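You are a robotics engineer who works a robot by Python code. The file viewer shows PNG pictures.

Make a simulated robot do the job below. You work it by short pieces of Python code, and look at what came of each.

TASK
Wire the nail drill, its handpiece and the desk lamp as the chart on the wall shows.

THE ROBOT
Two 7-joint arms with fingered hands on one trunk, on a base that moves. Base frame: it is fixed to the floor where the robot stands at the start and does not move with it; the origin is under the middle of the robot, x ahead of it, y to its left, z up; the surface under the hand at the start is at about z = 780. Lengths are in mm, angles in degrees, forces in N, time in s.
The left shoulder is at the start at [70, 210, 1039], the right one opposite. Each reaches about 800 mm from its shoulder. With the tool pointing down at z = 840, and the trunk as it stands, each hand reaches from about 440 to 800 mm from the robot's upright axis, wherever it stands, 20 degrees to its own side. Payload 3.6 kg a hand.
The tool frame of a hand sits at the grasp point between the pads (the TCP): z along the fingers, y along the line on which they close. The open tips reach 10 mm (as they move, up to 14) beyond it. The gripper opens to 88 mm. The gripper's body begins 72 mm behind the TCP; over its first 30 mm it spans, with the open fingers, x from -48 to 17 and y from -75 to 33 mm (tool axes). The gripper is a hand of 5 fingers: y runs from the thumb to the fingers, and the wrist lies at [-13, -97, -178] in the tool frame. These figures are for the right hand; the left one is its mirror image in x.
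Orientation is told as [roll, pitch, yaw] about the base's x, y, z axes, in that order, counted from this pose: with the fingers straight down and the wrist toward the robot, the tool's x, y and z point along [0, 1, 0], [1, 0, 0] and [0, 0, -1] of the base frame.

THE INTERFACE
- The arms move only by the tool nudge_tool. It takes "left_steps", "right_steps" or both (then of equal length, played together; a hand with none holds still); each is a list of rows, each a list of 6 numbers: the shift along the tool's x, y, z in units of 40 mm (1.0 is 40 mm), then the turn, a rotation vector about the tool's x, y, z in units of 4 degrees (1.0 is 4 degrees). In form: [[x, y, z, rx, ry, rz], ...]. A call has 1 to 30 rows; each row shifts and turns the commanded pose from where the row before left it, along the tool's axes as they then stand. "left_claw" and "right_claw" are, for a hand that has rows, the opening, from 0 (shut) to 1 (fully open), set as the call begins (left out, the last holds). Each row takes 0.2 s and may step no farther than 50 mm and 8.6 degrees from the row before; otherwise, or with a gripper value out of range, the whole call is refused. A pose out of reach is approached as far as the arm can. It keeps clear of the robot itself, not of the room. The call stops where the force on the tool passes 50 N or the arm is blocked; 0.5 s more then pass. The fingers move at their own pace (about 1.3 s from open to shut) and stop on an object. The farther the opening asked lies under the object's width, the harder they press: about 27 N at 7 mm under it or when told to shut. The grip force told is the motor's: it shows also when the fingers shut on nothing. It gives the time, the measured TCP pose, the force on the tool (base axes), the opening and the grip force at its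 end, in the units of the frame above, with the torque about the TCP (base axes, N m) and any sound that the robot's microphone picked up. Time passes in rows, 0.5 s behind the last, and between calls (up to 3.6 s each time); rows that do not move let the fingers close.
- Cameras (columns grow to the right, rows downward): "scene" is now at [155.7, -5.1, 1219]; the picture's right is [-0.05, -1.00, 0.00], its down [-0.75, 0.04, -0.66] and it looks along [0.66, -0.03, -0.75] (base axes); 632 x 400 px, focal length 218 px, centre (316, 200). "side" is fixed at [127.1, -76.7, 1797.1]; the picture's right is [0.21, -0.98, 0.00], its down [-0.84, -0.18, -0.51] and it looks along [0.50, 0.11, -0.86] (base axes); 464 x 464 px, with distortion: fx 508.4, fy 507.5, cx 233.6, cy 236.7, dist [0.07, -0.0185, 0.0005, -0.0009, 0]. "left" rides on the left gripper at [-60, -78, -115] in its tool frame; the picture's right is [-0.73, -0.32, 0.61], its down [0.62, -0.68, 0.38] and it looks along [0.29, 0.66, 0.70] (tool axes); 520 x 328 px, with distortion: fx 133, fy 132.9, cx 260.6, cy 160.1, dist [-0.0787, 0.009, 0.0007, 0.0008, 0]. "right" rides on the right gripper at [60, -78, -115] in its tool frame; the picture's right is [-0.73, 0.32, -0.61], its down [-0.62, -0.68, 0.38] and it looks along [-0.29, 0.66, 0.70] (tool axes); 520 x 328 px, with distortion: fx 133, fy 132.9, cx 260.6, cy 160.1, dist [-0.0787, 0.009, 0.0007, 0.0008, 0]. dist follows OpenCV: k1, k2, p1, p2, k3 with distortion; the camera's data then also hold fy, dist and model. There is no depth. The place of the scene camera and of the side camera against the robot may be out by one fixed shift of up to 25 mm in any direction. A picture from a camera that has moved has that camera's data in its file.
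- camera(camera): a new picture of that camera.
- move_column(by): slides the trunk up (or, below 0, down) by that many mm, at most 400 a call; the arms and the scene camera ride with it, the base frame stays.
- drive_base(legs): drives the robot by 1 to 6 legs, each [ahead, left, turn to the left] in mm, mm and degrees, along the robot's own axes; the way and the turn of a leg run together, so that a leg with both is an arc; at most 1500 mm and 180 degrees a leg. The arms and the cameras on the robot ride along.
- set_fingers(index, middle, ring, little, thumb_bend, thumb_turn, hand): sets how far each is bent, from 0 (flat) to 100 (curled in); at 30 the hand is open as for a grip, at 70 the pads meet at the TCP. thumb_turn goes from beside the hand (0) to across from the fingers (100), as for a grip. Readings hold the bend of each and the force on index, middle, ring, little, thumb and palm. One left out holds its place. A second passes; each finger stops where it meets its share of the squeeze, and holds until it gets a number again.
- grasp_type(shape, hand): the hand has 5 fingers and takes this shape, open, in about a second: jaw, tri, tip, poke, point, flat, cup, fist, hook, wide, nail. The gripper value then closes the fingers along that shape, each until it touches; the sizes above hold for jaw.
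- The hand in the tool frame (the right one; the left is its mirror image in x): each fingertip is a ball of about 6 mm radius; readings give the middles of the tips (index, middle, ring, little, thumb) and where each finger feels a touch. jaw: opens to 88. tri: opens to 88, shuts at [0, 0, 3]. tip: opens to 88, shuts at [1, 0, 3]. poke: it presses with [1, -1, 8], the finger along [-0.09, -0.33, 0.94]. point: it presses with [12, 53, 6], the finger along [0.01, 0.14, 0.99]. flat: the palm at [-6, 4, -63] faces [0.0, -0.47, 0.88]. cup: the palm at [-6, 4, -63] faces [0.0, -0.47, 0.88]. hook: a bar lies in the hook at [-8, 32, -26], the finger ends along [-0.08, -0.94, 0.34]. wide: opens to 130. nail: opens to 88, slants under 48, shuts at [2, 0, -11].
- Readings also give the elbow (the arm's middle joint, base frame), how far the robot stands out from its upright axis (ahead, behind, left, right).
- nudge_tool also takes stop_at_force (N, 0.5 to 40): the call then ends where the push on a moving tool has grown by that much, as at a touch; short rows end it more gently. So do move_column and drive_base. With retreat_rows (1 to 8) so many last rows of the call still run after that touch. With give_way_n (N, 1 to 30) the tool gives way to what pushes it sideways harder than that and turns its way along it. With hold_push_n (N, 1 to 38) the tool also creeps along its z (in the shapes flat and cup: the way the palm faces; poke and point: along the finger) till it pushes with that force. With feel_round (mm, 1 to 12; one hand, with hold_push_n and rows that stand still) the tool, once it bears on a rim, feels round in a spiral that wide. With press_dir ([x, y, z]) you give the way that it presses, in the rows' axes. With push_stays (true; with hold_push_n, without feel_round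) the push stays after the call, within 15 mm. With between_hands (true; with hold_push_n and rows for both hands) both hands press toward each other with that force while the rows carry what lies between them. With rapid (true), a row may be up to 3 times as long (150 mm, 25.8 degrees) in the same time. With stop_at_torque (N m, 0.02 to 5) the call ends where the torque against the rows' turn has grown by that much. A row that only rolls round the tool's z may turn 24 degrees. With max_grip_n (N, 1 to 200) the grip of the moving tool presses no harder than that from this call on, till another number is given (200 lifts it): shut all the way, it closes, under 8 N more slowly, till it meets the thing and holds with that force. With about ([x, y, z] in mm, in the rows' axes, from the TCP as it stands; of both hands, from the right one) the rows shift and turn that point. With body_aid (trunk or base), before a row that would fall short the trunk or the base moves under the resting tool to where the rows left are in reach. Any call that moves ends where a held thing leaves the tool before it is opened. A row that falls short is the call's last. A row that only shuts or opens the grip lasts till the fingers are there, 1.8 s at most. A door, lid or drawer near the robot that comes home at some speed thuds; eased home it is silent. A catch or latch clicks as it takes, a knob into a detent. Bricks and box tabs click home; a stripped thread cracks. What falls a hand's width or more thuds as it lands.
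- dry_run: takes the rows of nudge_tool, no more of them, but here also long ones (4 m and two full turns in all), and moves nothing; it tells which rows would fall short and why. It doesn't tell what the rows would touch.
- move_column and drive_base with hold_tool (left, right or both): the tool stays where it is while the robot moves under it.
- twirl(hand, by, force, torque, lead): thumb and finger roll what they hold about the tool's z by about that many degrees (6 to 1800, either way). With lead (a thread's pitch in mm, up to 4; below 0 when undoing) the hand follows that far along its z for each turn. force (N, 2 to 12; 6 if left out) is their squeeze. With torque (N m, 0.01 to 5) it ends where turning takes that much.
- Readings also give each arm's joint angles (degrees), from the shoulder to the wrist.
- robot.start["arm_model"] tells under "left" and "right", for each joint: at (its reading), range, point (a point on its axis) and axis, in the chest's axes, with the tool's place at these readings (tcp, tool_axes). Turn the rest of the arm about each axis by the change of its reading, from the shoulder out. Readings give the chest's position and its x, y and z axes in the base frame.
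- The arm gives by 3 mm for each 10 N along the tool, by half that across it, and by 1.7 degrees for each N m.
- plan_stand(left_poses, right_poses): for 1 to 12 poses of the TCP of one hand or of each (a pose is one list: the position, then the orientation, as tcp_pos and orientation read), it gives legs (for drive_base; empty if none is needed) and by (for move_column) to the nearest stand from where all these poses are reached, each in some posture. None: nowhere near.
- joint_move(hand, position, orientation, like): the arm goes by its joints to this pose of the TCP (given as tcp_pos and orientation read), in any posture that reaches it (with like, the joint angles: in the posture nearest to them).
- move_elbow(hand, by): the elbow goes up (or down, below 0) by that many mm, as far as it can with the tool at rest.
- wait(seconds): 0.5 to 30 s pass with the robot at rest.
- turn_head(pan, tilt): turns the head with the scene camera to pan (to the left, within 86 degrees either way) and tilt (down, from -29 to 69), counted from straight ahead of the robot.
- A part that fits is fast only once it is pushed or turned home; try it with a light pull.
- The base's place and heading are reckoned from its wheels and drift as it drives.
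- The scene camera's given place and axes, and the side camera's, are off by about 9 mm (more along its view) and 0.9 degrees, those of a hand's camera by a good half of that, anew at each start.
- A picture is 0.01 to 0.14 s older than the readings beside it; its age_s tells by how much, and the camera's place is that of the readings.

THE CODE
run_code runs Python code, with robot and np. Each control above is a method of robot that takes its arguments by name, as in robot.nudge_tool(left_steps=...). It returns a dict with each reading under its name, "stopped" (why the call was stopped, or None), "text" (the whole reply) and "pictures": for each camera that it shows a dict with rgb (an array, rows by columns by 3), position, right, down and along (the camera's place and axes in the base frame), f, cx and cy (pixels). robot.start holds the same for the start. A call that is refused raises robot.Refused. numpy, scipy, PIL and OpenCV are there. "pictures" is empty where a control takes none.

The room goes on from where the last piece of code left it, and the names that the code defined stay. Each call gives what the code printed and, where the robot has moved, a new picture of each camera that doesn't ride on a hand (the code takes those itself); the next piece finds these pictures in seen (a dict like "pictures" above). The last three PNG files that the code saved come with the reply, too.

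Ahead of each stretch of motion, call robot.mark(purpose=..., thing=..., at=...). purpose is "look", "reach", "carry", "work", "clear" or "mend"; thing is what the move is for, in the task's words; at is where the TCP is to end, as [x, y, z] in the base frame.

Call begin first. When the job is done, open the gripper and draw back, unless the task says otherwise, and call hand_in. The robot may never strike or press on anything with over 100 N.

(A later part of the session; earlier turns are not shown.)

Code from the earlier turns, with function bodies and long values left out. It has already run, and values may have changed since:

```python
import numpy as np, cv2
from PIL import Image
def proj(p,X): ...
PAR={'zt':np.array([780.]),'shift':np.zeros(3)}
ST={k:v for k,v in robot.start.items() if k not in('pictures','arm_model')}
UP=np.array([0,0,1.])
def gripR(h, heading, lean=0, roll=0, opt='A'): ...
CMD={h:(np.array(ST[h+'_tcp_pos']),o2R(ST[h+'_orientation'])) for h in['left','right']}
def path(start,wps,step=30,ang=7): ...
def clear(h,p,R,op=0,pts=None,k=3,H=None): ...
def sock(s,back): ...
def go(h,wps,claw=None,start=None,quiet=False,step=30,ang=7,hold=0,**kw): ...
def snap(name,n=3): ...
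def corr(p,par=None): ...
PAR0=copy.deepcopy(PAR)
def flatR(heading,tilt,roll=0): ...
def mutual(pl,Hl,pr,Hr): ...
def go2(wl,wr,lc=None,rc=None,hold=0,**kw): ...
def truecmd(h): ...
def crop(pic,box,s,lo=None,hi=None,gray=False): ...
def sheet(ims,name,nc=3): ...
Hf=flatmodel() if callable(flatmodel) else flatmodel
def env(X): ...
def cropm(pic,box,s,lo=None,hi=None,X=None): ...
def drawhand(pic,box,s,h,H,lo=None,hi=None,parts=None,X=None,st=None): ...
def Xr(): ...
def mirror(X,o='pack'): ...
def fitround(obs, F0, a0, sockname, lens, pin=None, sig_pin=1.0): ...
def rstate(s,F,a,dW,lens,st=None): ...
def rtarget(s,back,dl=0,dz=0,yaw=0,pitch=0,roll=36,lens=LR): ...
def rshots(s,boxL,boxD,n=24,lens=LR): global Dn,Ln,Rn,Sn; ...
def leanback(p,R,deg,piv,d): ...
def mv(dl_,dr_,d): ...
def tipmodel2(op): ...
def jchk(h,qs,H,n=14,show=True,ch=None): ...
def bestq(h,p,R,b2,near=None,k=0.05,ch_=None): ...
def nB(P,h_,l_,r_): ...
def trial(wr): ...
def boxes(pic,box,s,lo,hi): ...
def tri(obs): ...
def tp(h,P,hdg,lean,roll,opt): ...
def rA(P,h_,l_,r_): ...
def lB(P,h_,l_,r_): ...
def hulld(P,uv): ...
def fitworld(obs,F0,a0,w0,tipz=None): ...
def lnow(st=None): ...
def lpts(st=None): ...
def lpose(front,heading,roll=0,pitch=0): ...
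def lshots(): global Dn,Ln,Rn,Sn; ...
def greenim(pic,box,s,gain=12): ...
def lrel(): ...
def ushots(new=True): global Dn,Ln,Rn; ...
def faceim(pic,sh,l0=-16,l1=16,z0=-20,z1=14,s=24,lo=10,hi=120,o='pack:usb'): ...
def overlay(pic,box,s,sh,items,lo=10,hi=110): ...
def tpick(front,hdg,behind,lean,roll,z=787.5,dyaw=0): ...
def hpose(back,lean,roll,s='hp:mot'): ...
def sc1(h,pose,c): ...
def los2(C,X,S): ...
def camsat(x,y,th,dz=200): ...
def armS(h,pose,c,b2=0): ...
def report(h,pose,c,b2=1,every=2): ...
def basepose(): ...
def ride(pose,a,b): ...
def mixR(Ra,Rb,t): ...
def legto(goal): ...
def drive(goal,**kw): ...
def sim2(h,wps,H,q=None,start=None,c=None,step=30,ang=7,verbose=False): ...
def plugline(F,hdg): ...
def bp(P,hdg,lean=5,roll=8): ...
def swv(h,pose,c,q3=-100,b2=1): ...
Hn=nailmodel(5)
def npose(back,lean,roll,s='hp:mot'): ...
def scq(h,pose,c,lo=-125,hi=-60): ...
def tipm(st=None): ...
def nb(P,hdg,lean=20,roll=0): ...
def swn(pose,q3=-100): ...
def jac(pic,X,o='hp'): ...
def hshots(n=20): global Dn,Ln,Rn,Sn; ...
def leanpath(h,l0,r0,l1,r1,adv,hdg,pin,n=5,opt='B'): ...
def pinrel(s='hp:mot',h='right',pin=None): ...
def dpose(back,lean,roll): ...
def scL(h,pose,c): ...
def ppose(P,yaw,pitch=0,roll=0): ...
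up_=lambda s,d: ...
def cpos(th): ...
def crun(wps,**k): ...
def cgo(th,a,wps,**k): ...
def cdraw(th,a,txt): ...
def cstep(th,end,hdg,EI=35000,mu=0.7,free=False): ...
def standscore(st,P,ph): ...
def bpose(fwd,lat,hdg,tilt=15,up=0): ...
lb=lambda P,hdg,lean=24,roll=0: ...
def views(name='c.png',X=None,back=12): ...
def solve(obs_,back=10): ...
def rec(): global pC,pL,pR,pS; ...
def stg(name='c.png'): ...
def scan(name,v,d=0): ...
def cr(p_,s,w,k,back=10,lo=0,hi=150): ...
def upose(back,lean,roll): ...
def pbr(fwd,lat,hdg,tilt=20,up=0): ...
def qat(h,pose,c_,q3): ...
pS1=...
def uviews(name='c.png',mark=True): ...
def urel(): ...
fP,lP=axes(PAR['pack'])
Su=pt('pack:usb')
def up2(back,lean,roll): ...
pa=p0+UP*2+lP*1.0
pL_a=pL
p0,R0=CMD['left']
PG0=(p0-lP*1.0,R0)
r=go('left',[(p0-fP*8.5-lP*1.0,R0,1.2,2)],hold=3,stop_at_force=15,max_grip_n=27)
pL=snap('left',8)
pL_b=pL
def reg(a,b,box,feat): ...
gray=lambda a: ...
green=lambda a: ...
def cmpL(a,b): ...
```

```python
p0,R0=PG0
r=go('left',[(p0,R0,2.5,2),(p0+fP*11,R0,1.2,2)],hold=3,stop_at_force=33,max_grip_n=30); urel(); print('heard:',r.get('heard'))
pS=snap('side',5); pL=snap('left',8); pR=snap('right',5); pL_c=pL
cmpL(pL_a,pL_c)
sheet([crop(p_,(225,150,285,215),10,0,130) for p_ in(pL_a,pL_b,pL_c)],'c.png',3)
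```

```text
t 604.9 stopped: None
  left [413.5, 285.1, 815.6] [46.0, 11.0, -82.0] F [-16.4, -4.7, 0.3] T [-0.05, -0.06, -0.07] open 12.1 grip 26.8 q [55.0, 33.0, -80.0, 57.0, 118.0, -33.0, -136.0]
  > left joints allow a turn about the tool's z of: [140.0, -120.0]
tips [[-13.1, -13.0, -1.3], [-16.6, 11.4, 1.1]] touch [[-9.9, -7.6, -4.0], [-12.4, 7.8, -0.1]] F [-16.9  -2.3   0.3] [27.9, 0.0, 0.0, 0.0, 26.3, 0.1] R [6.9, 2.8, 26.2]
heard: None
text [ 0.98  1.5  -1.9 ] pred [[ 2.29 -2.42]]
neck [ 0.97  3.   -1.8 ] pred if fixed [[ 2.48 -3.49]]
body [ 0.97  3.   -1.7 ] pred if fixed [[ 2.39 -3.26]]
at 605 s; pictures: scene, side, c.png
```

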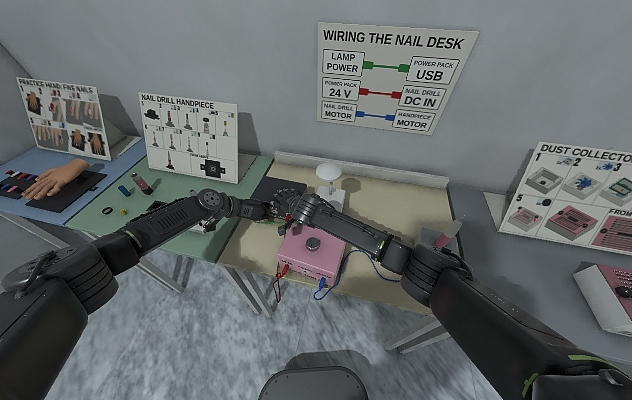

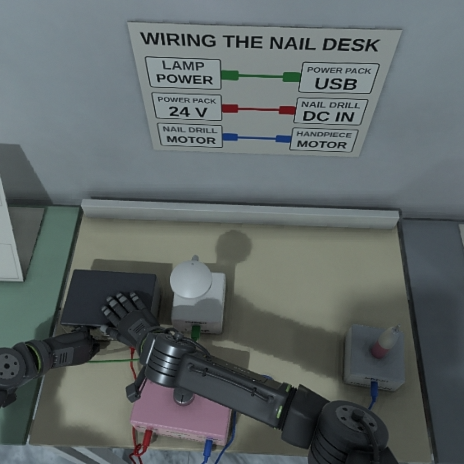

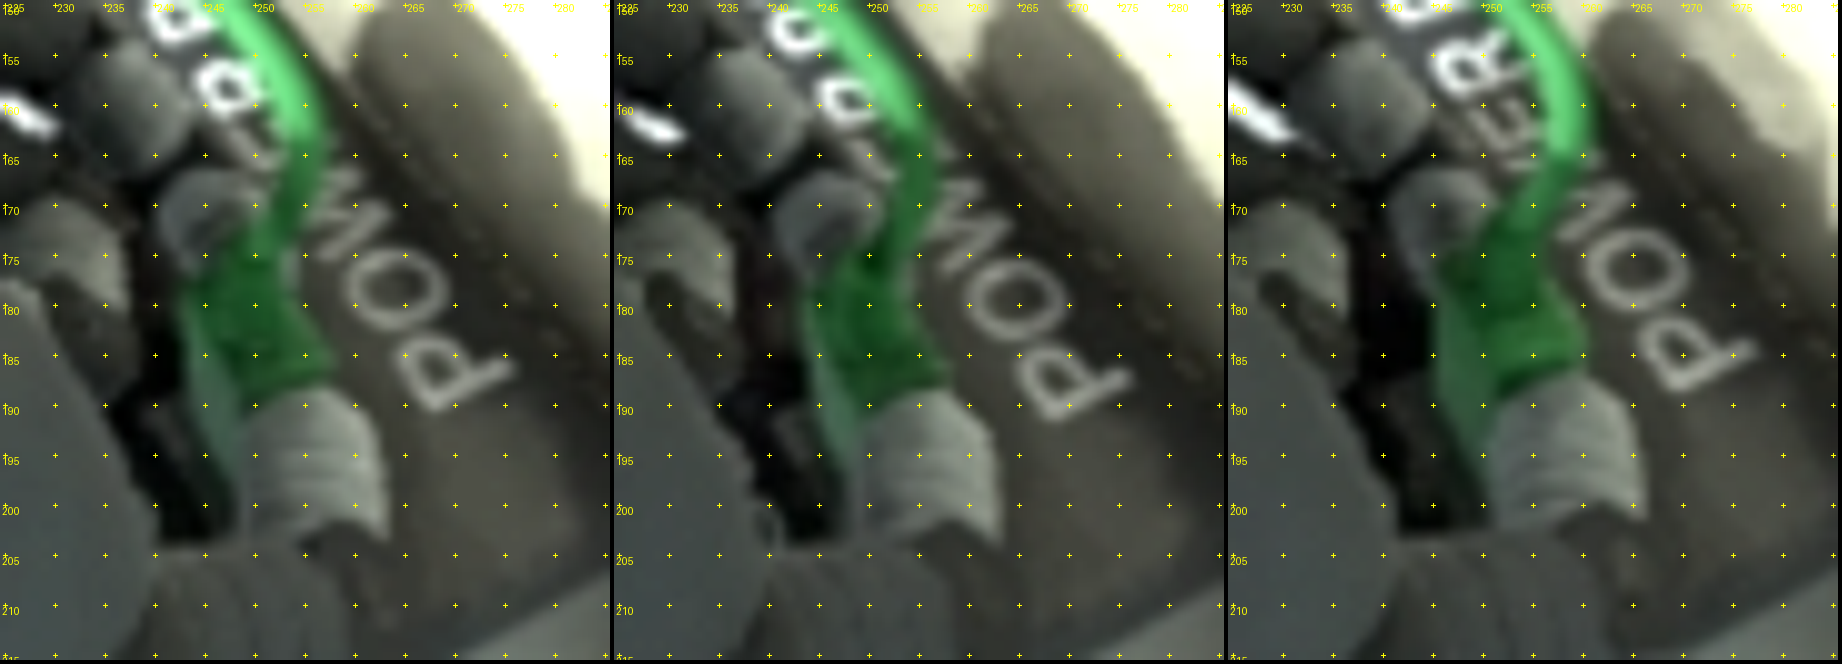

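```python
p0,R0=CMD['left']; p1=p0-fP*10.3+lP*0.0; zt=R0[:,2]
robot.mark(purpose='clear',thing='green plug',at=[float(v) for v in p1-zt*50])
r=go('left',[(p1,R0,3,2)],hold=1,max_grip_n=27); urel()
ret=[(p1+UP*0.1,R0),(p1+UP*0.2,R0),(p1+UP*0.3,R0),(p1-zt*10+UP*4,R0,6,5),(p1-zt*38+UP*22,R0,14,5)]
r=go('left',ret,claw=0.29,stop_at_force=10)
pS=snap('side',8); pL=snap('left',8); pR=snap('right',8); uviews(mark=False)
```

```text
t 606.4 stopped: None
  left [410.1, 286.6, 817.1] [46.1, 11.0, -82.0] F [3.3, -1.1, 0.0] T [-0.1, -0.04, -0.04] open 9.5 grip 27.0 q [55.0, 34.0, -80.0, 59.0, 118.0, -32.0, -136.0]
  > left joints allow a turn about the tool's z of: [140.0, -120.0]
tips [[-16.6, -11.7, -1.1], [-19.2, 13.5, 3.9]] touch [[-12.4, -8.2, -1.2], [-15.3, 9.7, 2.8]] F [ 3.1 -1.6  0. ] [22.2, 0.0, 0.1, 0.0, 20.9, 0.0] R [4.3, 2.0, 28.0]
t 610.7 stopped: None
  left [382.2, 276.8, 863.5] [46.2, 11.1, -81.9] F [-1.2, 0.3, -0.2] T [0.0, -0.02, 0.02] open 25.8 grip 0.1 q [61.0, 44.0, -87.0, 78.0, 111.0, -28.0, -120.0]
  > left joints allow a turn about the tool's z of: [150.0, -130.0]
at 611 s; pictures: scene, side, c.png
```

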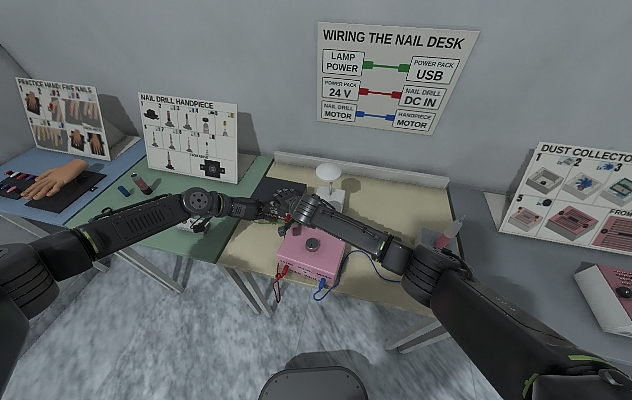

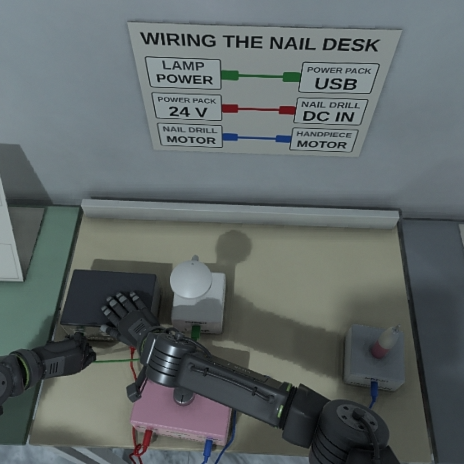

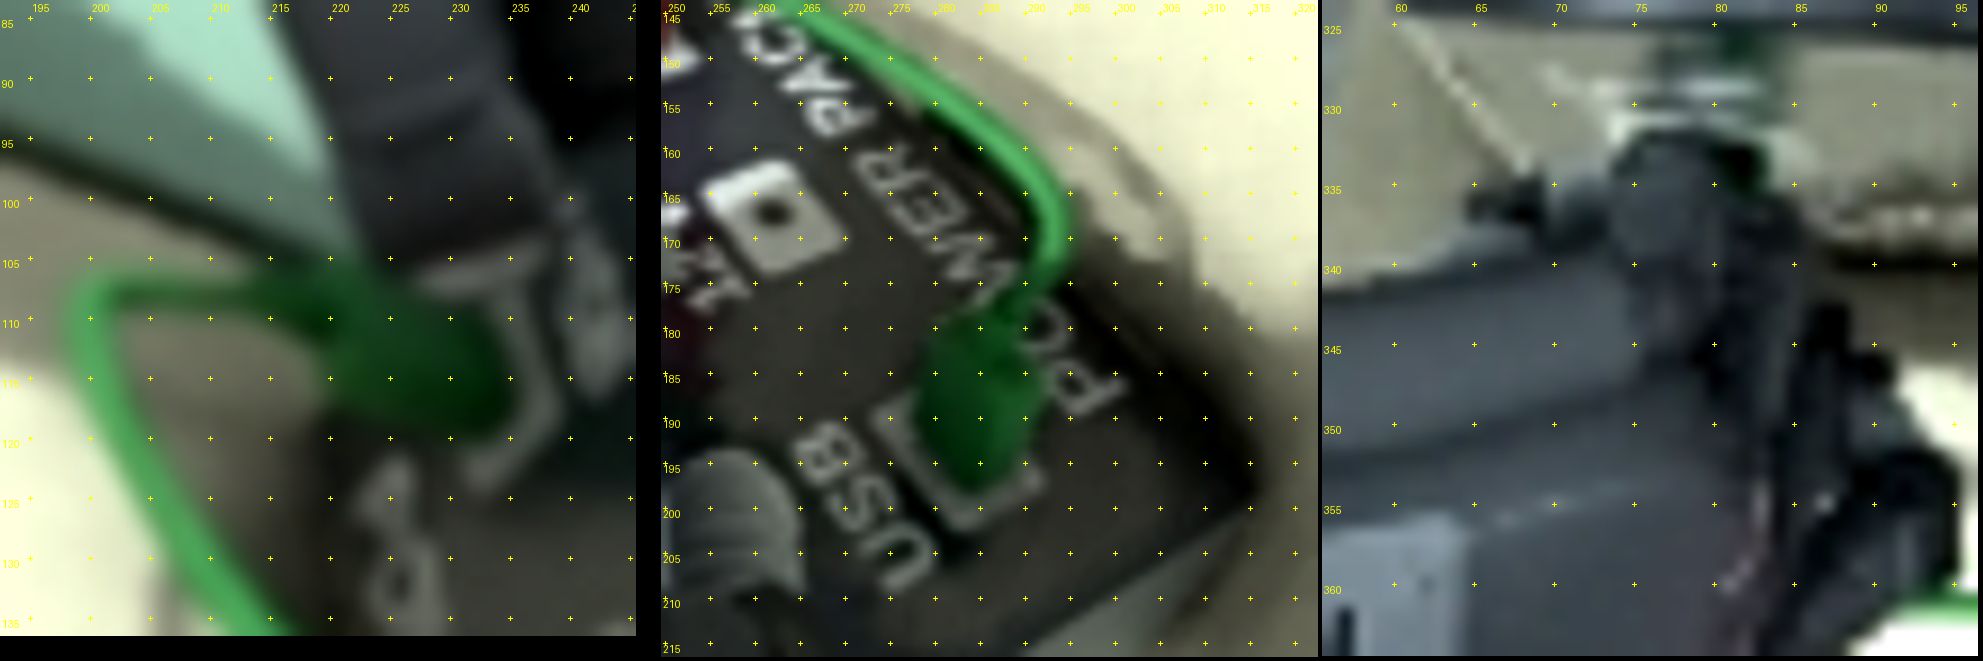

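```python
CMD['right']=(truecmd('right'),CMD['right'][1]); pr,Rr_=CMD['right']; pl,Rl_=CMD['left']
RE=(np.array([215,-75,985.]),flatR(72,15,-4)); LE=(np.array([190,345,960.]),gripR('left',30,30,15,'B'))
wr=[(pr+[0,0,45],Rr_,22,5),(pr+[-50,-30,115],Rr_,30,5),RE]; wl=[(pl+[-45,5,45],Rl_,22,5),LE]
sim2('right',wr,Hf,verbose=False); sim2('left',wl,Hn,verbose=False)
Pl=path(CMD['left'],wl); Pr=path(CMD['right'],wr); n=max(len(Pl),len(Pr)); print([mutual(Pl[min(i,len(Pl)-1)],Hn,Pr[min(i,len(Pr)-1)],Hf)[0] for i in range(n)],[clear('right',*p_,0,None,1,Hf)[0][0] for p_ in Pr])
```

```text
n 17 min clear ((-8, 'pack', 'middle'), [424, 168, 834]) min margin (-1, [0, 29, -20, 142, 44, -79, -5]) end [0, 29, -20, 142, 44, -79, -5]
n 9 min clear ((57, 'gR', 'index'), [367, 278, 879]) min margin (27, [80, 81, -98, 117, 83, -41, -64]) end [80, 81, -98, 117, 83, -41, -64]
[46, 59, 73, 89, 105, 121, 138, 158, 183, 189, 200, 209, 220, 233, 248, 266, 284] [-8, 7, 22, 39, 45, 50, 54, 53, 54, 59, 70, 86, 105, 115, 124, 137, 152]
at 611 s; pictures: scene, side
```

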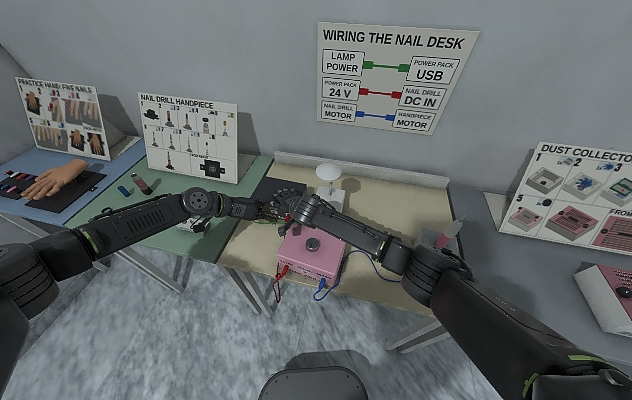

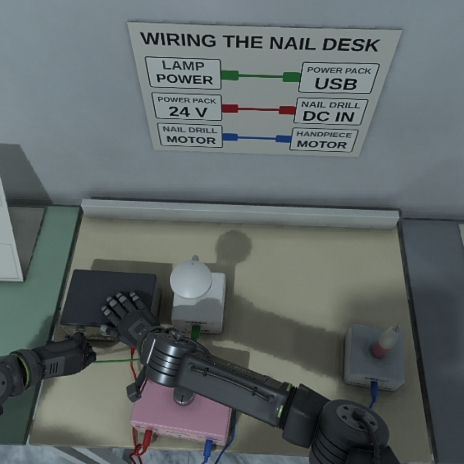

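```python
RE=(np.array([235,95,975.]),flatR(85,15,-4))
wr=[(pr+[0,0,45],Rr_,22,5),(pr+[-55,-15,110],Rr_,30,5),RE]
sim2('right',wr,Hf); Pr=path(CMD['right'],wr); n=max(len(Pl),len(Pr)); print([mutual(Pl[min(i,len(Pl)-1)],Hn,Pr[min(i,len(Pr)-1)],Hf)[0] for i in range(n)],clear('right',*RE,0,None,2,Hf))
robot.mark(purpose='clear',thing='power pack',at=[float(v) for v in RE[0]])
r=go2(wl,wr,lc=1.0,hold=1)
pS=snap('side',8); pC=snap('scene',8); pL=snap('left',5); pR=snap('right',5)
Image.fromarray(pS['rgb'][230:464,30:440]).resize((1640,936),Image.BICUBIC).save('a.png')
Image.fromarray(pC['rgb'][150:330,230:480]).resize((1500,1080),Image.BICUBIC).save('b.png')
sheet([Image.fromarray(pL['rgb']).resize((1040,656),Image.BICUBIC),Image.fromarray(pR['rgb']).resize((1040,656),Image.BICUBIC)],'h.png',1)
```

```text
n 12 min clear ((-8, 'pack', 'middle'), [424, 168, 834]) min margin (11, [50, 14, -66, 94, 22, -70, 38]) end [47, 28, -70, 126, 32, -64, 26]
[46, 59, 73, 83, 93, 104, 110, 120, 133, 123, 117, 119] [(147, 'drill', 'ring'), (160, 'knob', 'little')]
t 614.5 stopped: None
  left [190.2, 344.3, 959.7] [30.3, 15.1, -60.4] F [0.2, 0.3, 0.8] T [-0.05, -0.03, 0.01] open 81.3 grip 0.0 q [77.0, 82.0, -94.0, 118.0, 83.0, -41.0, -64.0]
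  right [235.6, 96.8, 975.1] [-4.2, -13.0, 86.6] F [-1.0, 0.4, -0.1] T [-0.02, -0.02, -0.04] open 0.2 grip 0.1 q [46.0, 27.0, -70.0, 127.0, 31.0, -66.0, 27.0]
  > left joints allow a turn about the tool's z of: [130.0, -20.0]
  > right joints allow a turn about the tool's z of: [20.0, -220.0]
at 630 s; pictures: scene, side, a.png, b.png, h.png
```

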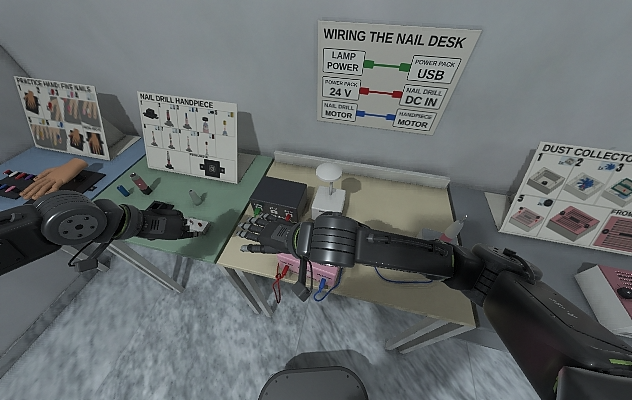

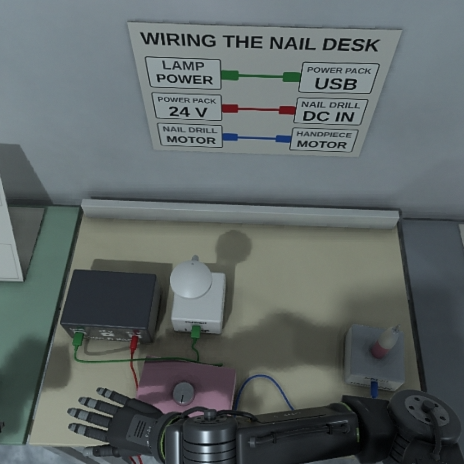

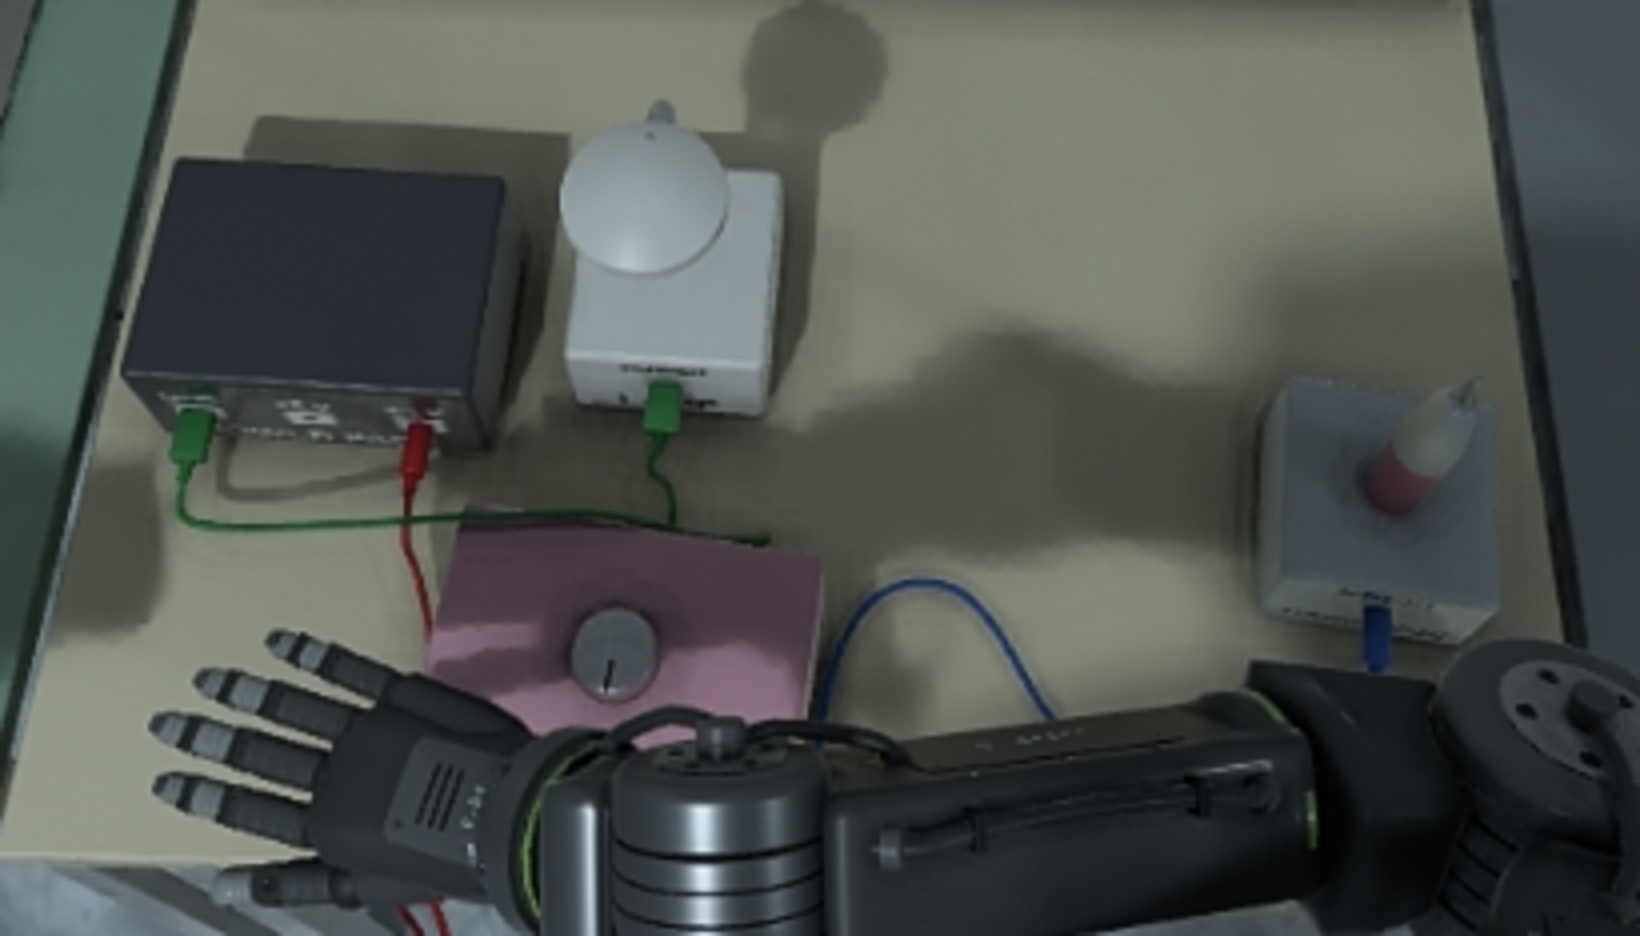

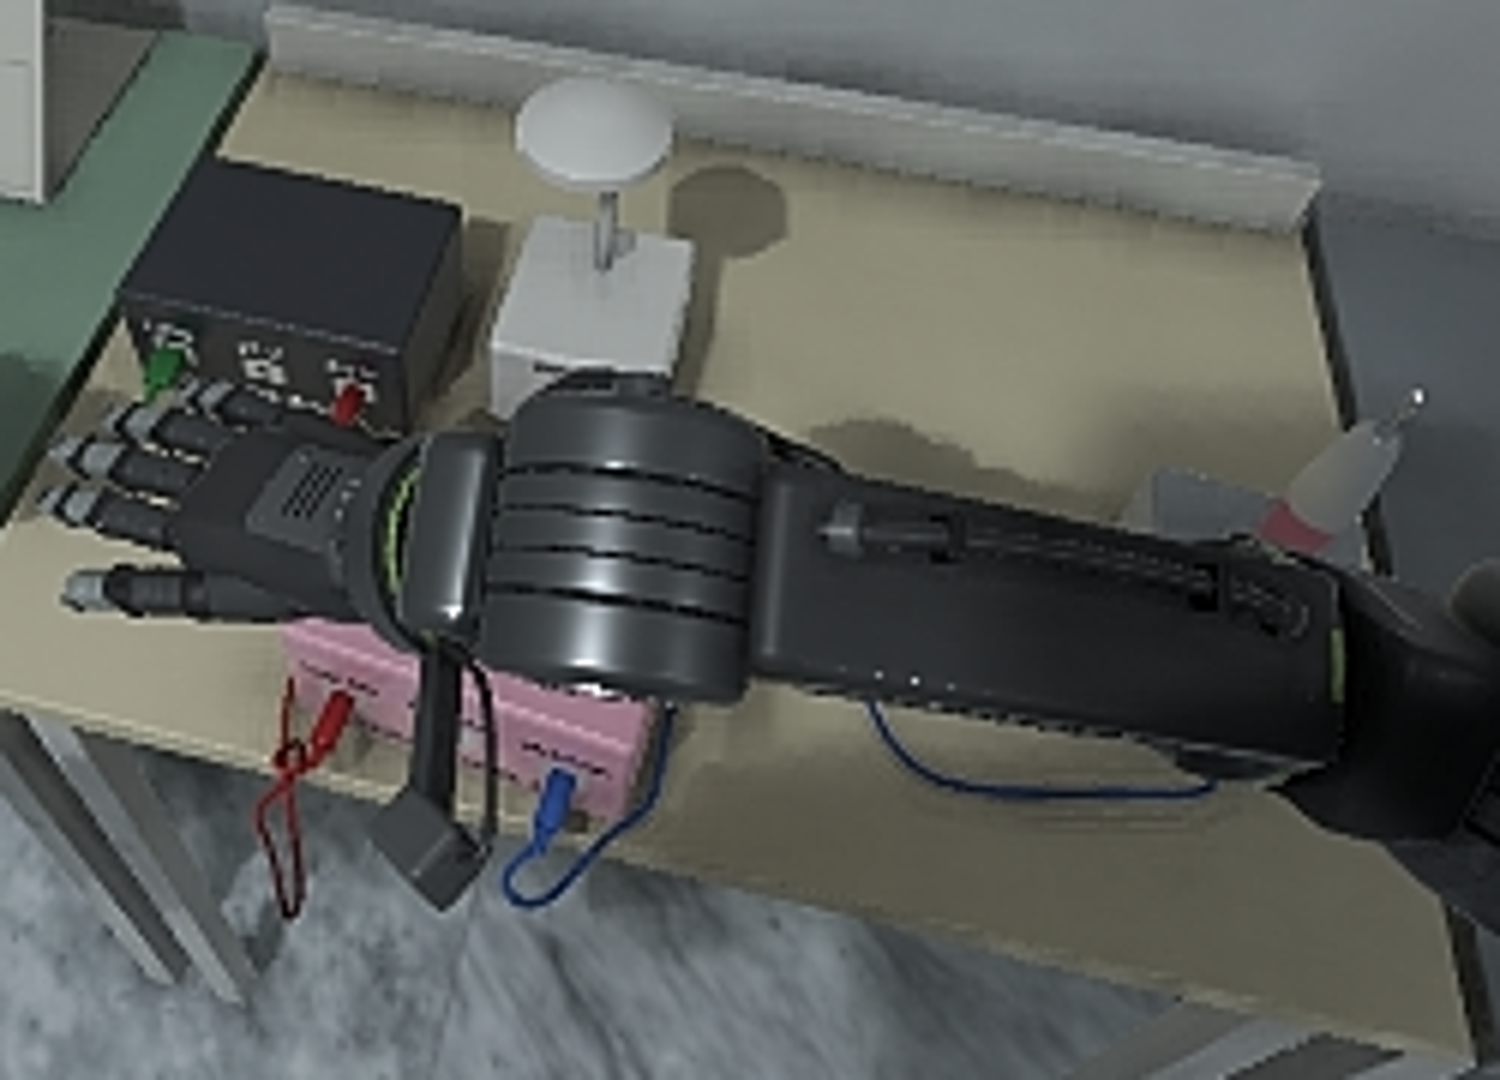

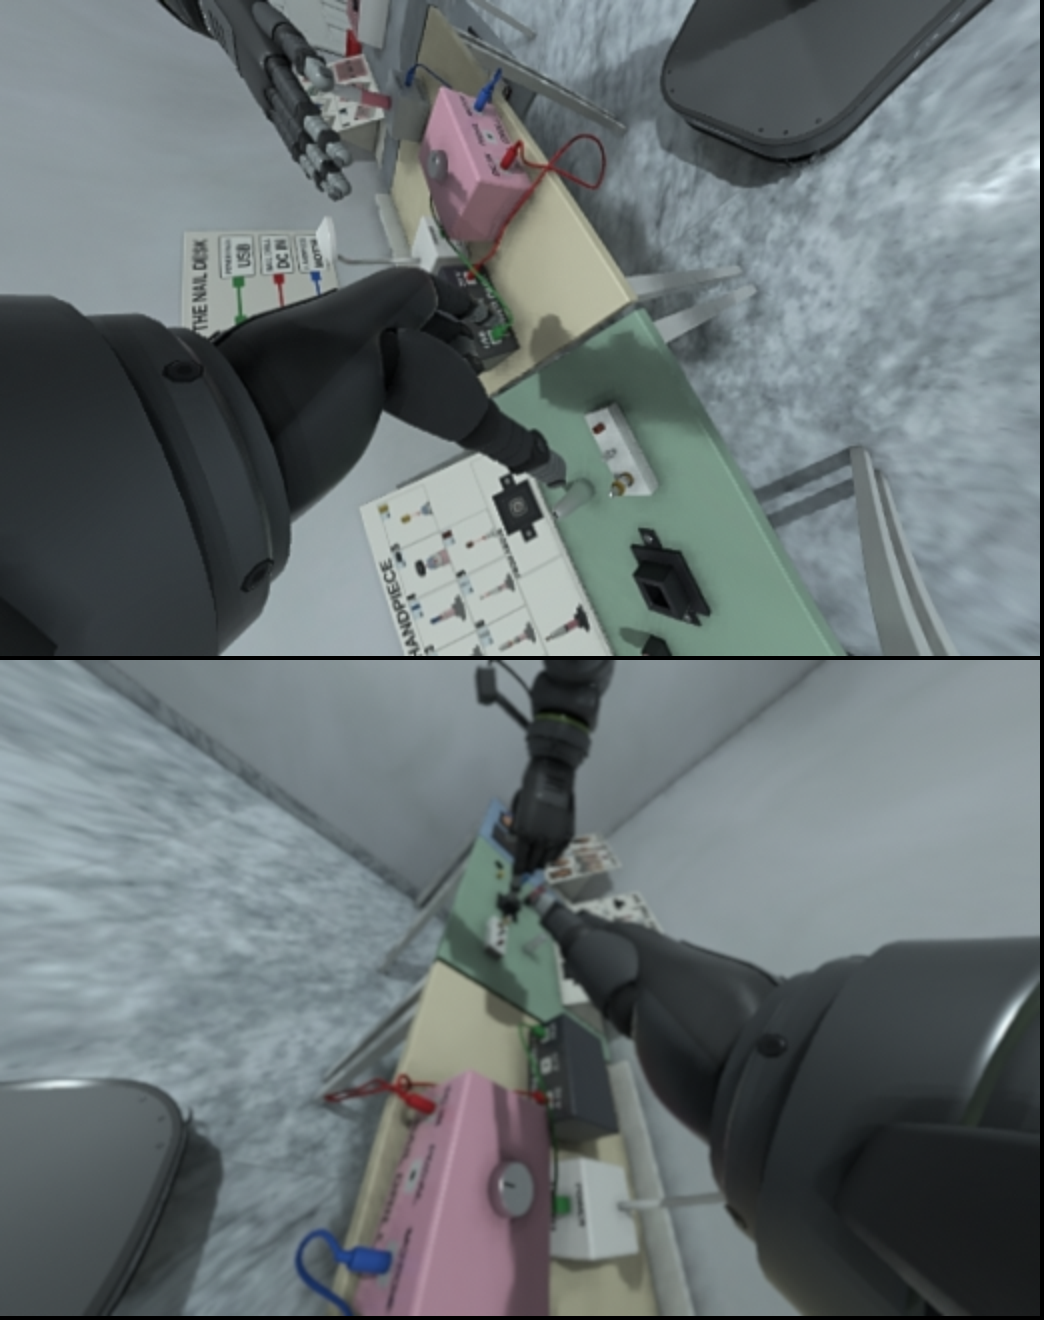

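```python
s0=robot.start['pictures']['side']['rgb']
ims=[Image.fromarray(a[245:464,45:425]).resize((950,548),Image.BICUBIC) for a in (s0,pS['rgb'],pS1['rgb'])]
bl=Image.blend(ims[0],ims[2],0.5); sheet(ims+[bl],'a.png',2)
print({k:(np.round(PAR0[k][:3],1),np.round(PAR[k][:3],1)) for k in('pack','lamp','drill','hp')})
r=robot.camera(camera='side'); print(ST['left_opening'],ST['right_shape'],ST['right_bend'],ST['left_finger forces'],ST['right_finger forces'])
```

```text
{'pack': (array([424.3, 230.4,  10.8]), array([427.1, 232.4,   8.2])), 'lamp': (array([480.1,  65.7,   8.4]), array([480.1,  65.7,   8.4])), 'drill': (array([301.9,  45. ,   8.6]), array([274.9,  44.4,   3.3])), 'hp': (array([ 443.8, -291.1,    3.4]), array([ 443.8, -291.3,    3.4]))}
81.3 flat [0.0, 0.0, 0.0, 0.0, 32.0, 0.0] [0.0, 0.0, 0.0, 0.0, 0.0, 0.1] [0.0, 0.0, 0.0, 0.0, 0.0, 0.1]
at 632 s; pictures: a.png
```

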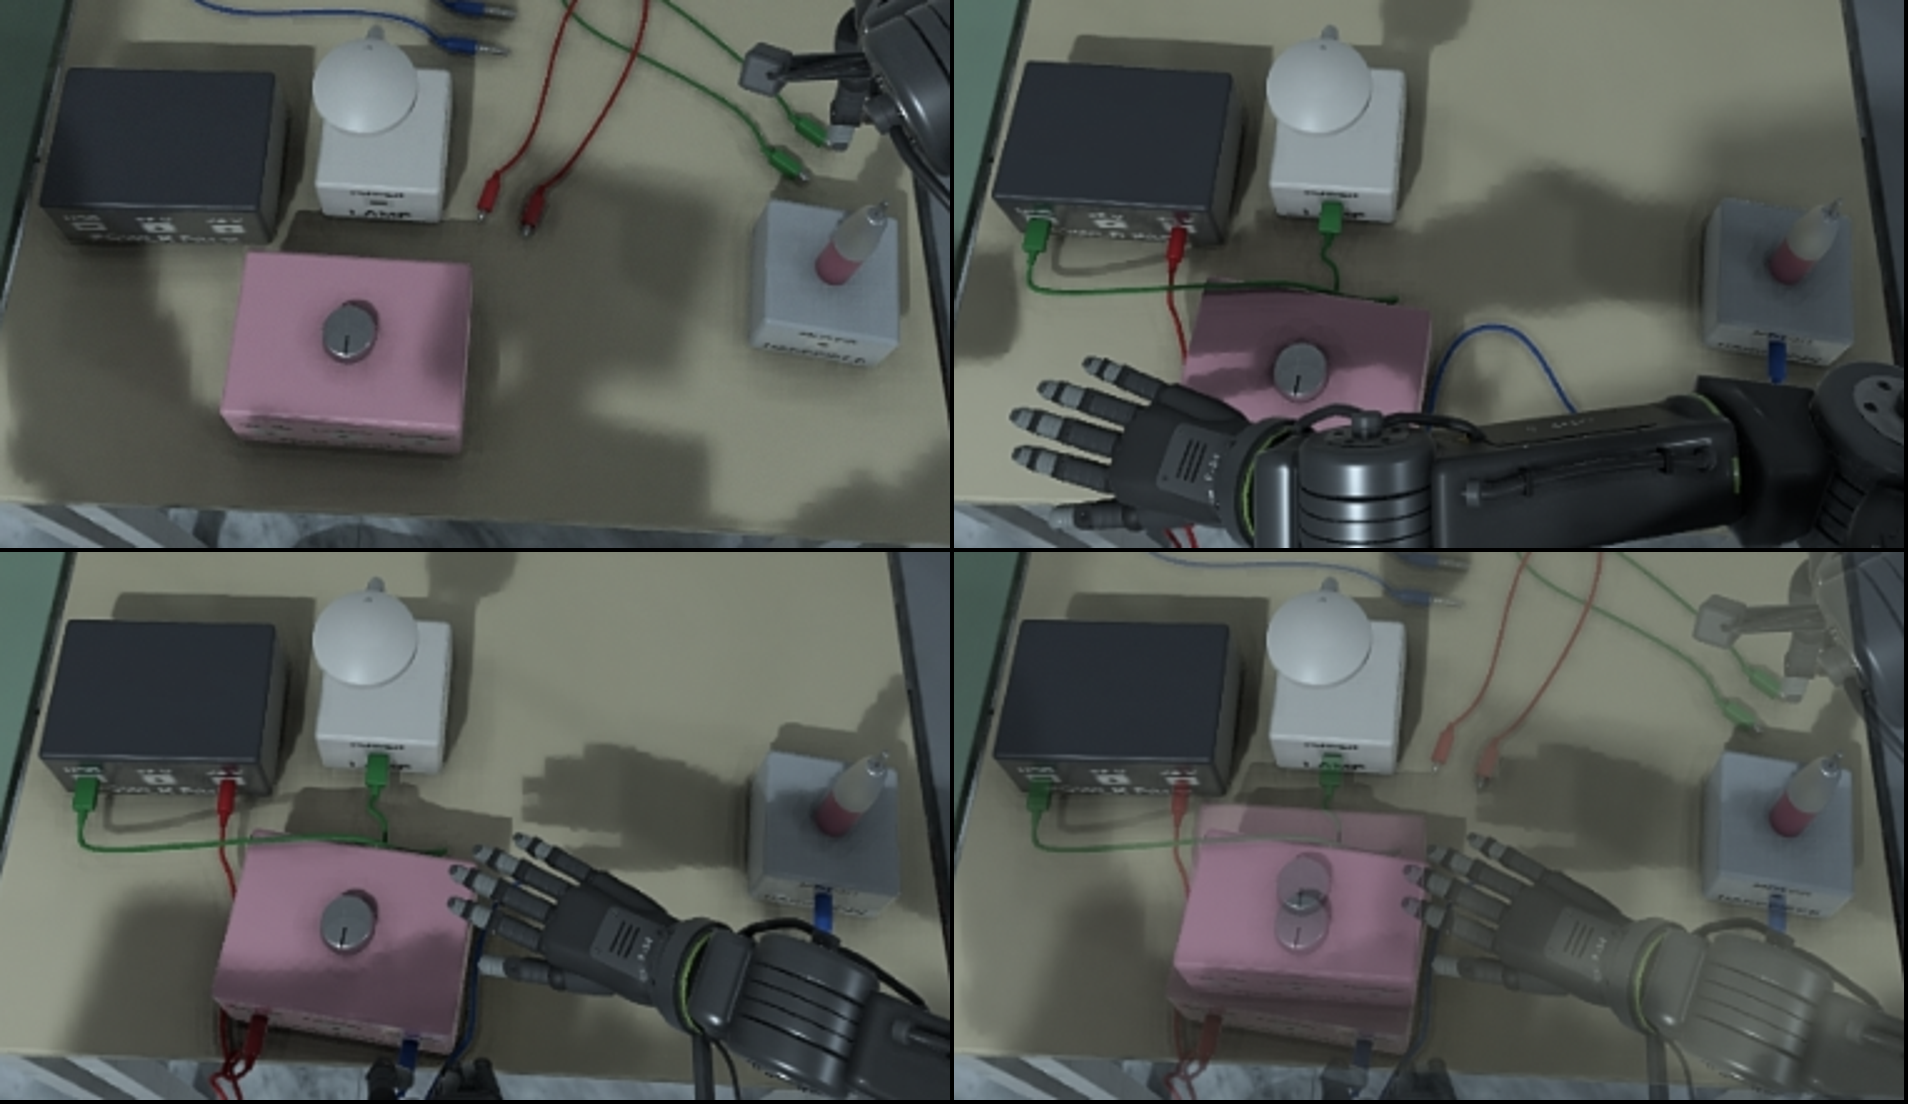

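Request:
hand_in()

```text
Handed in.
```

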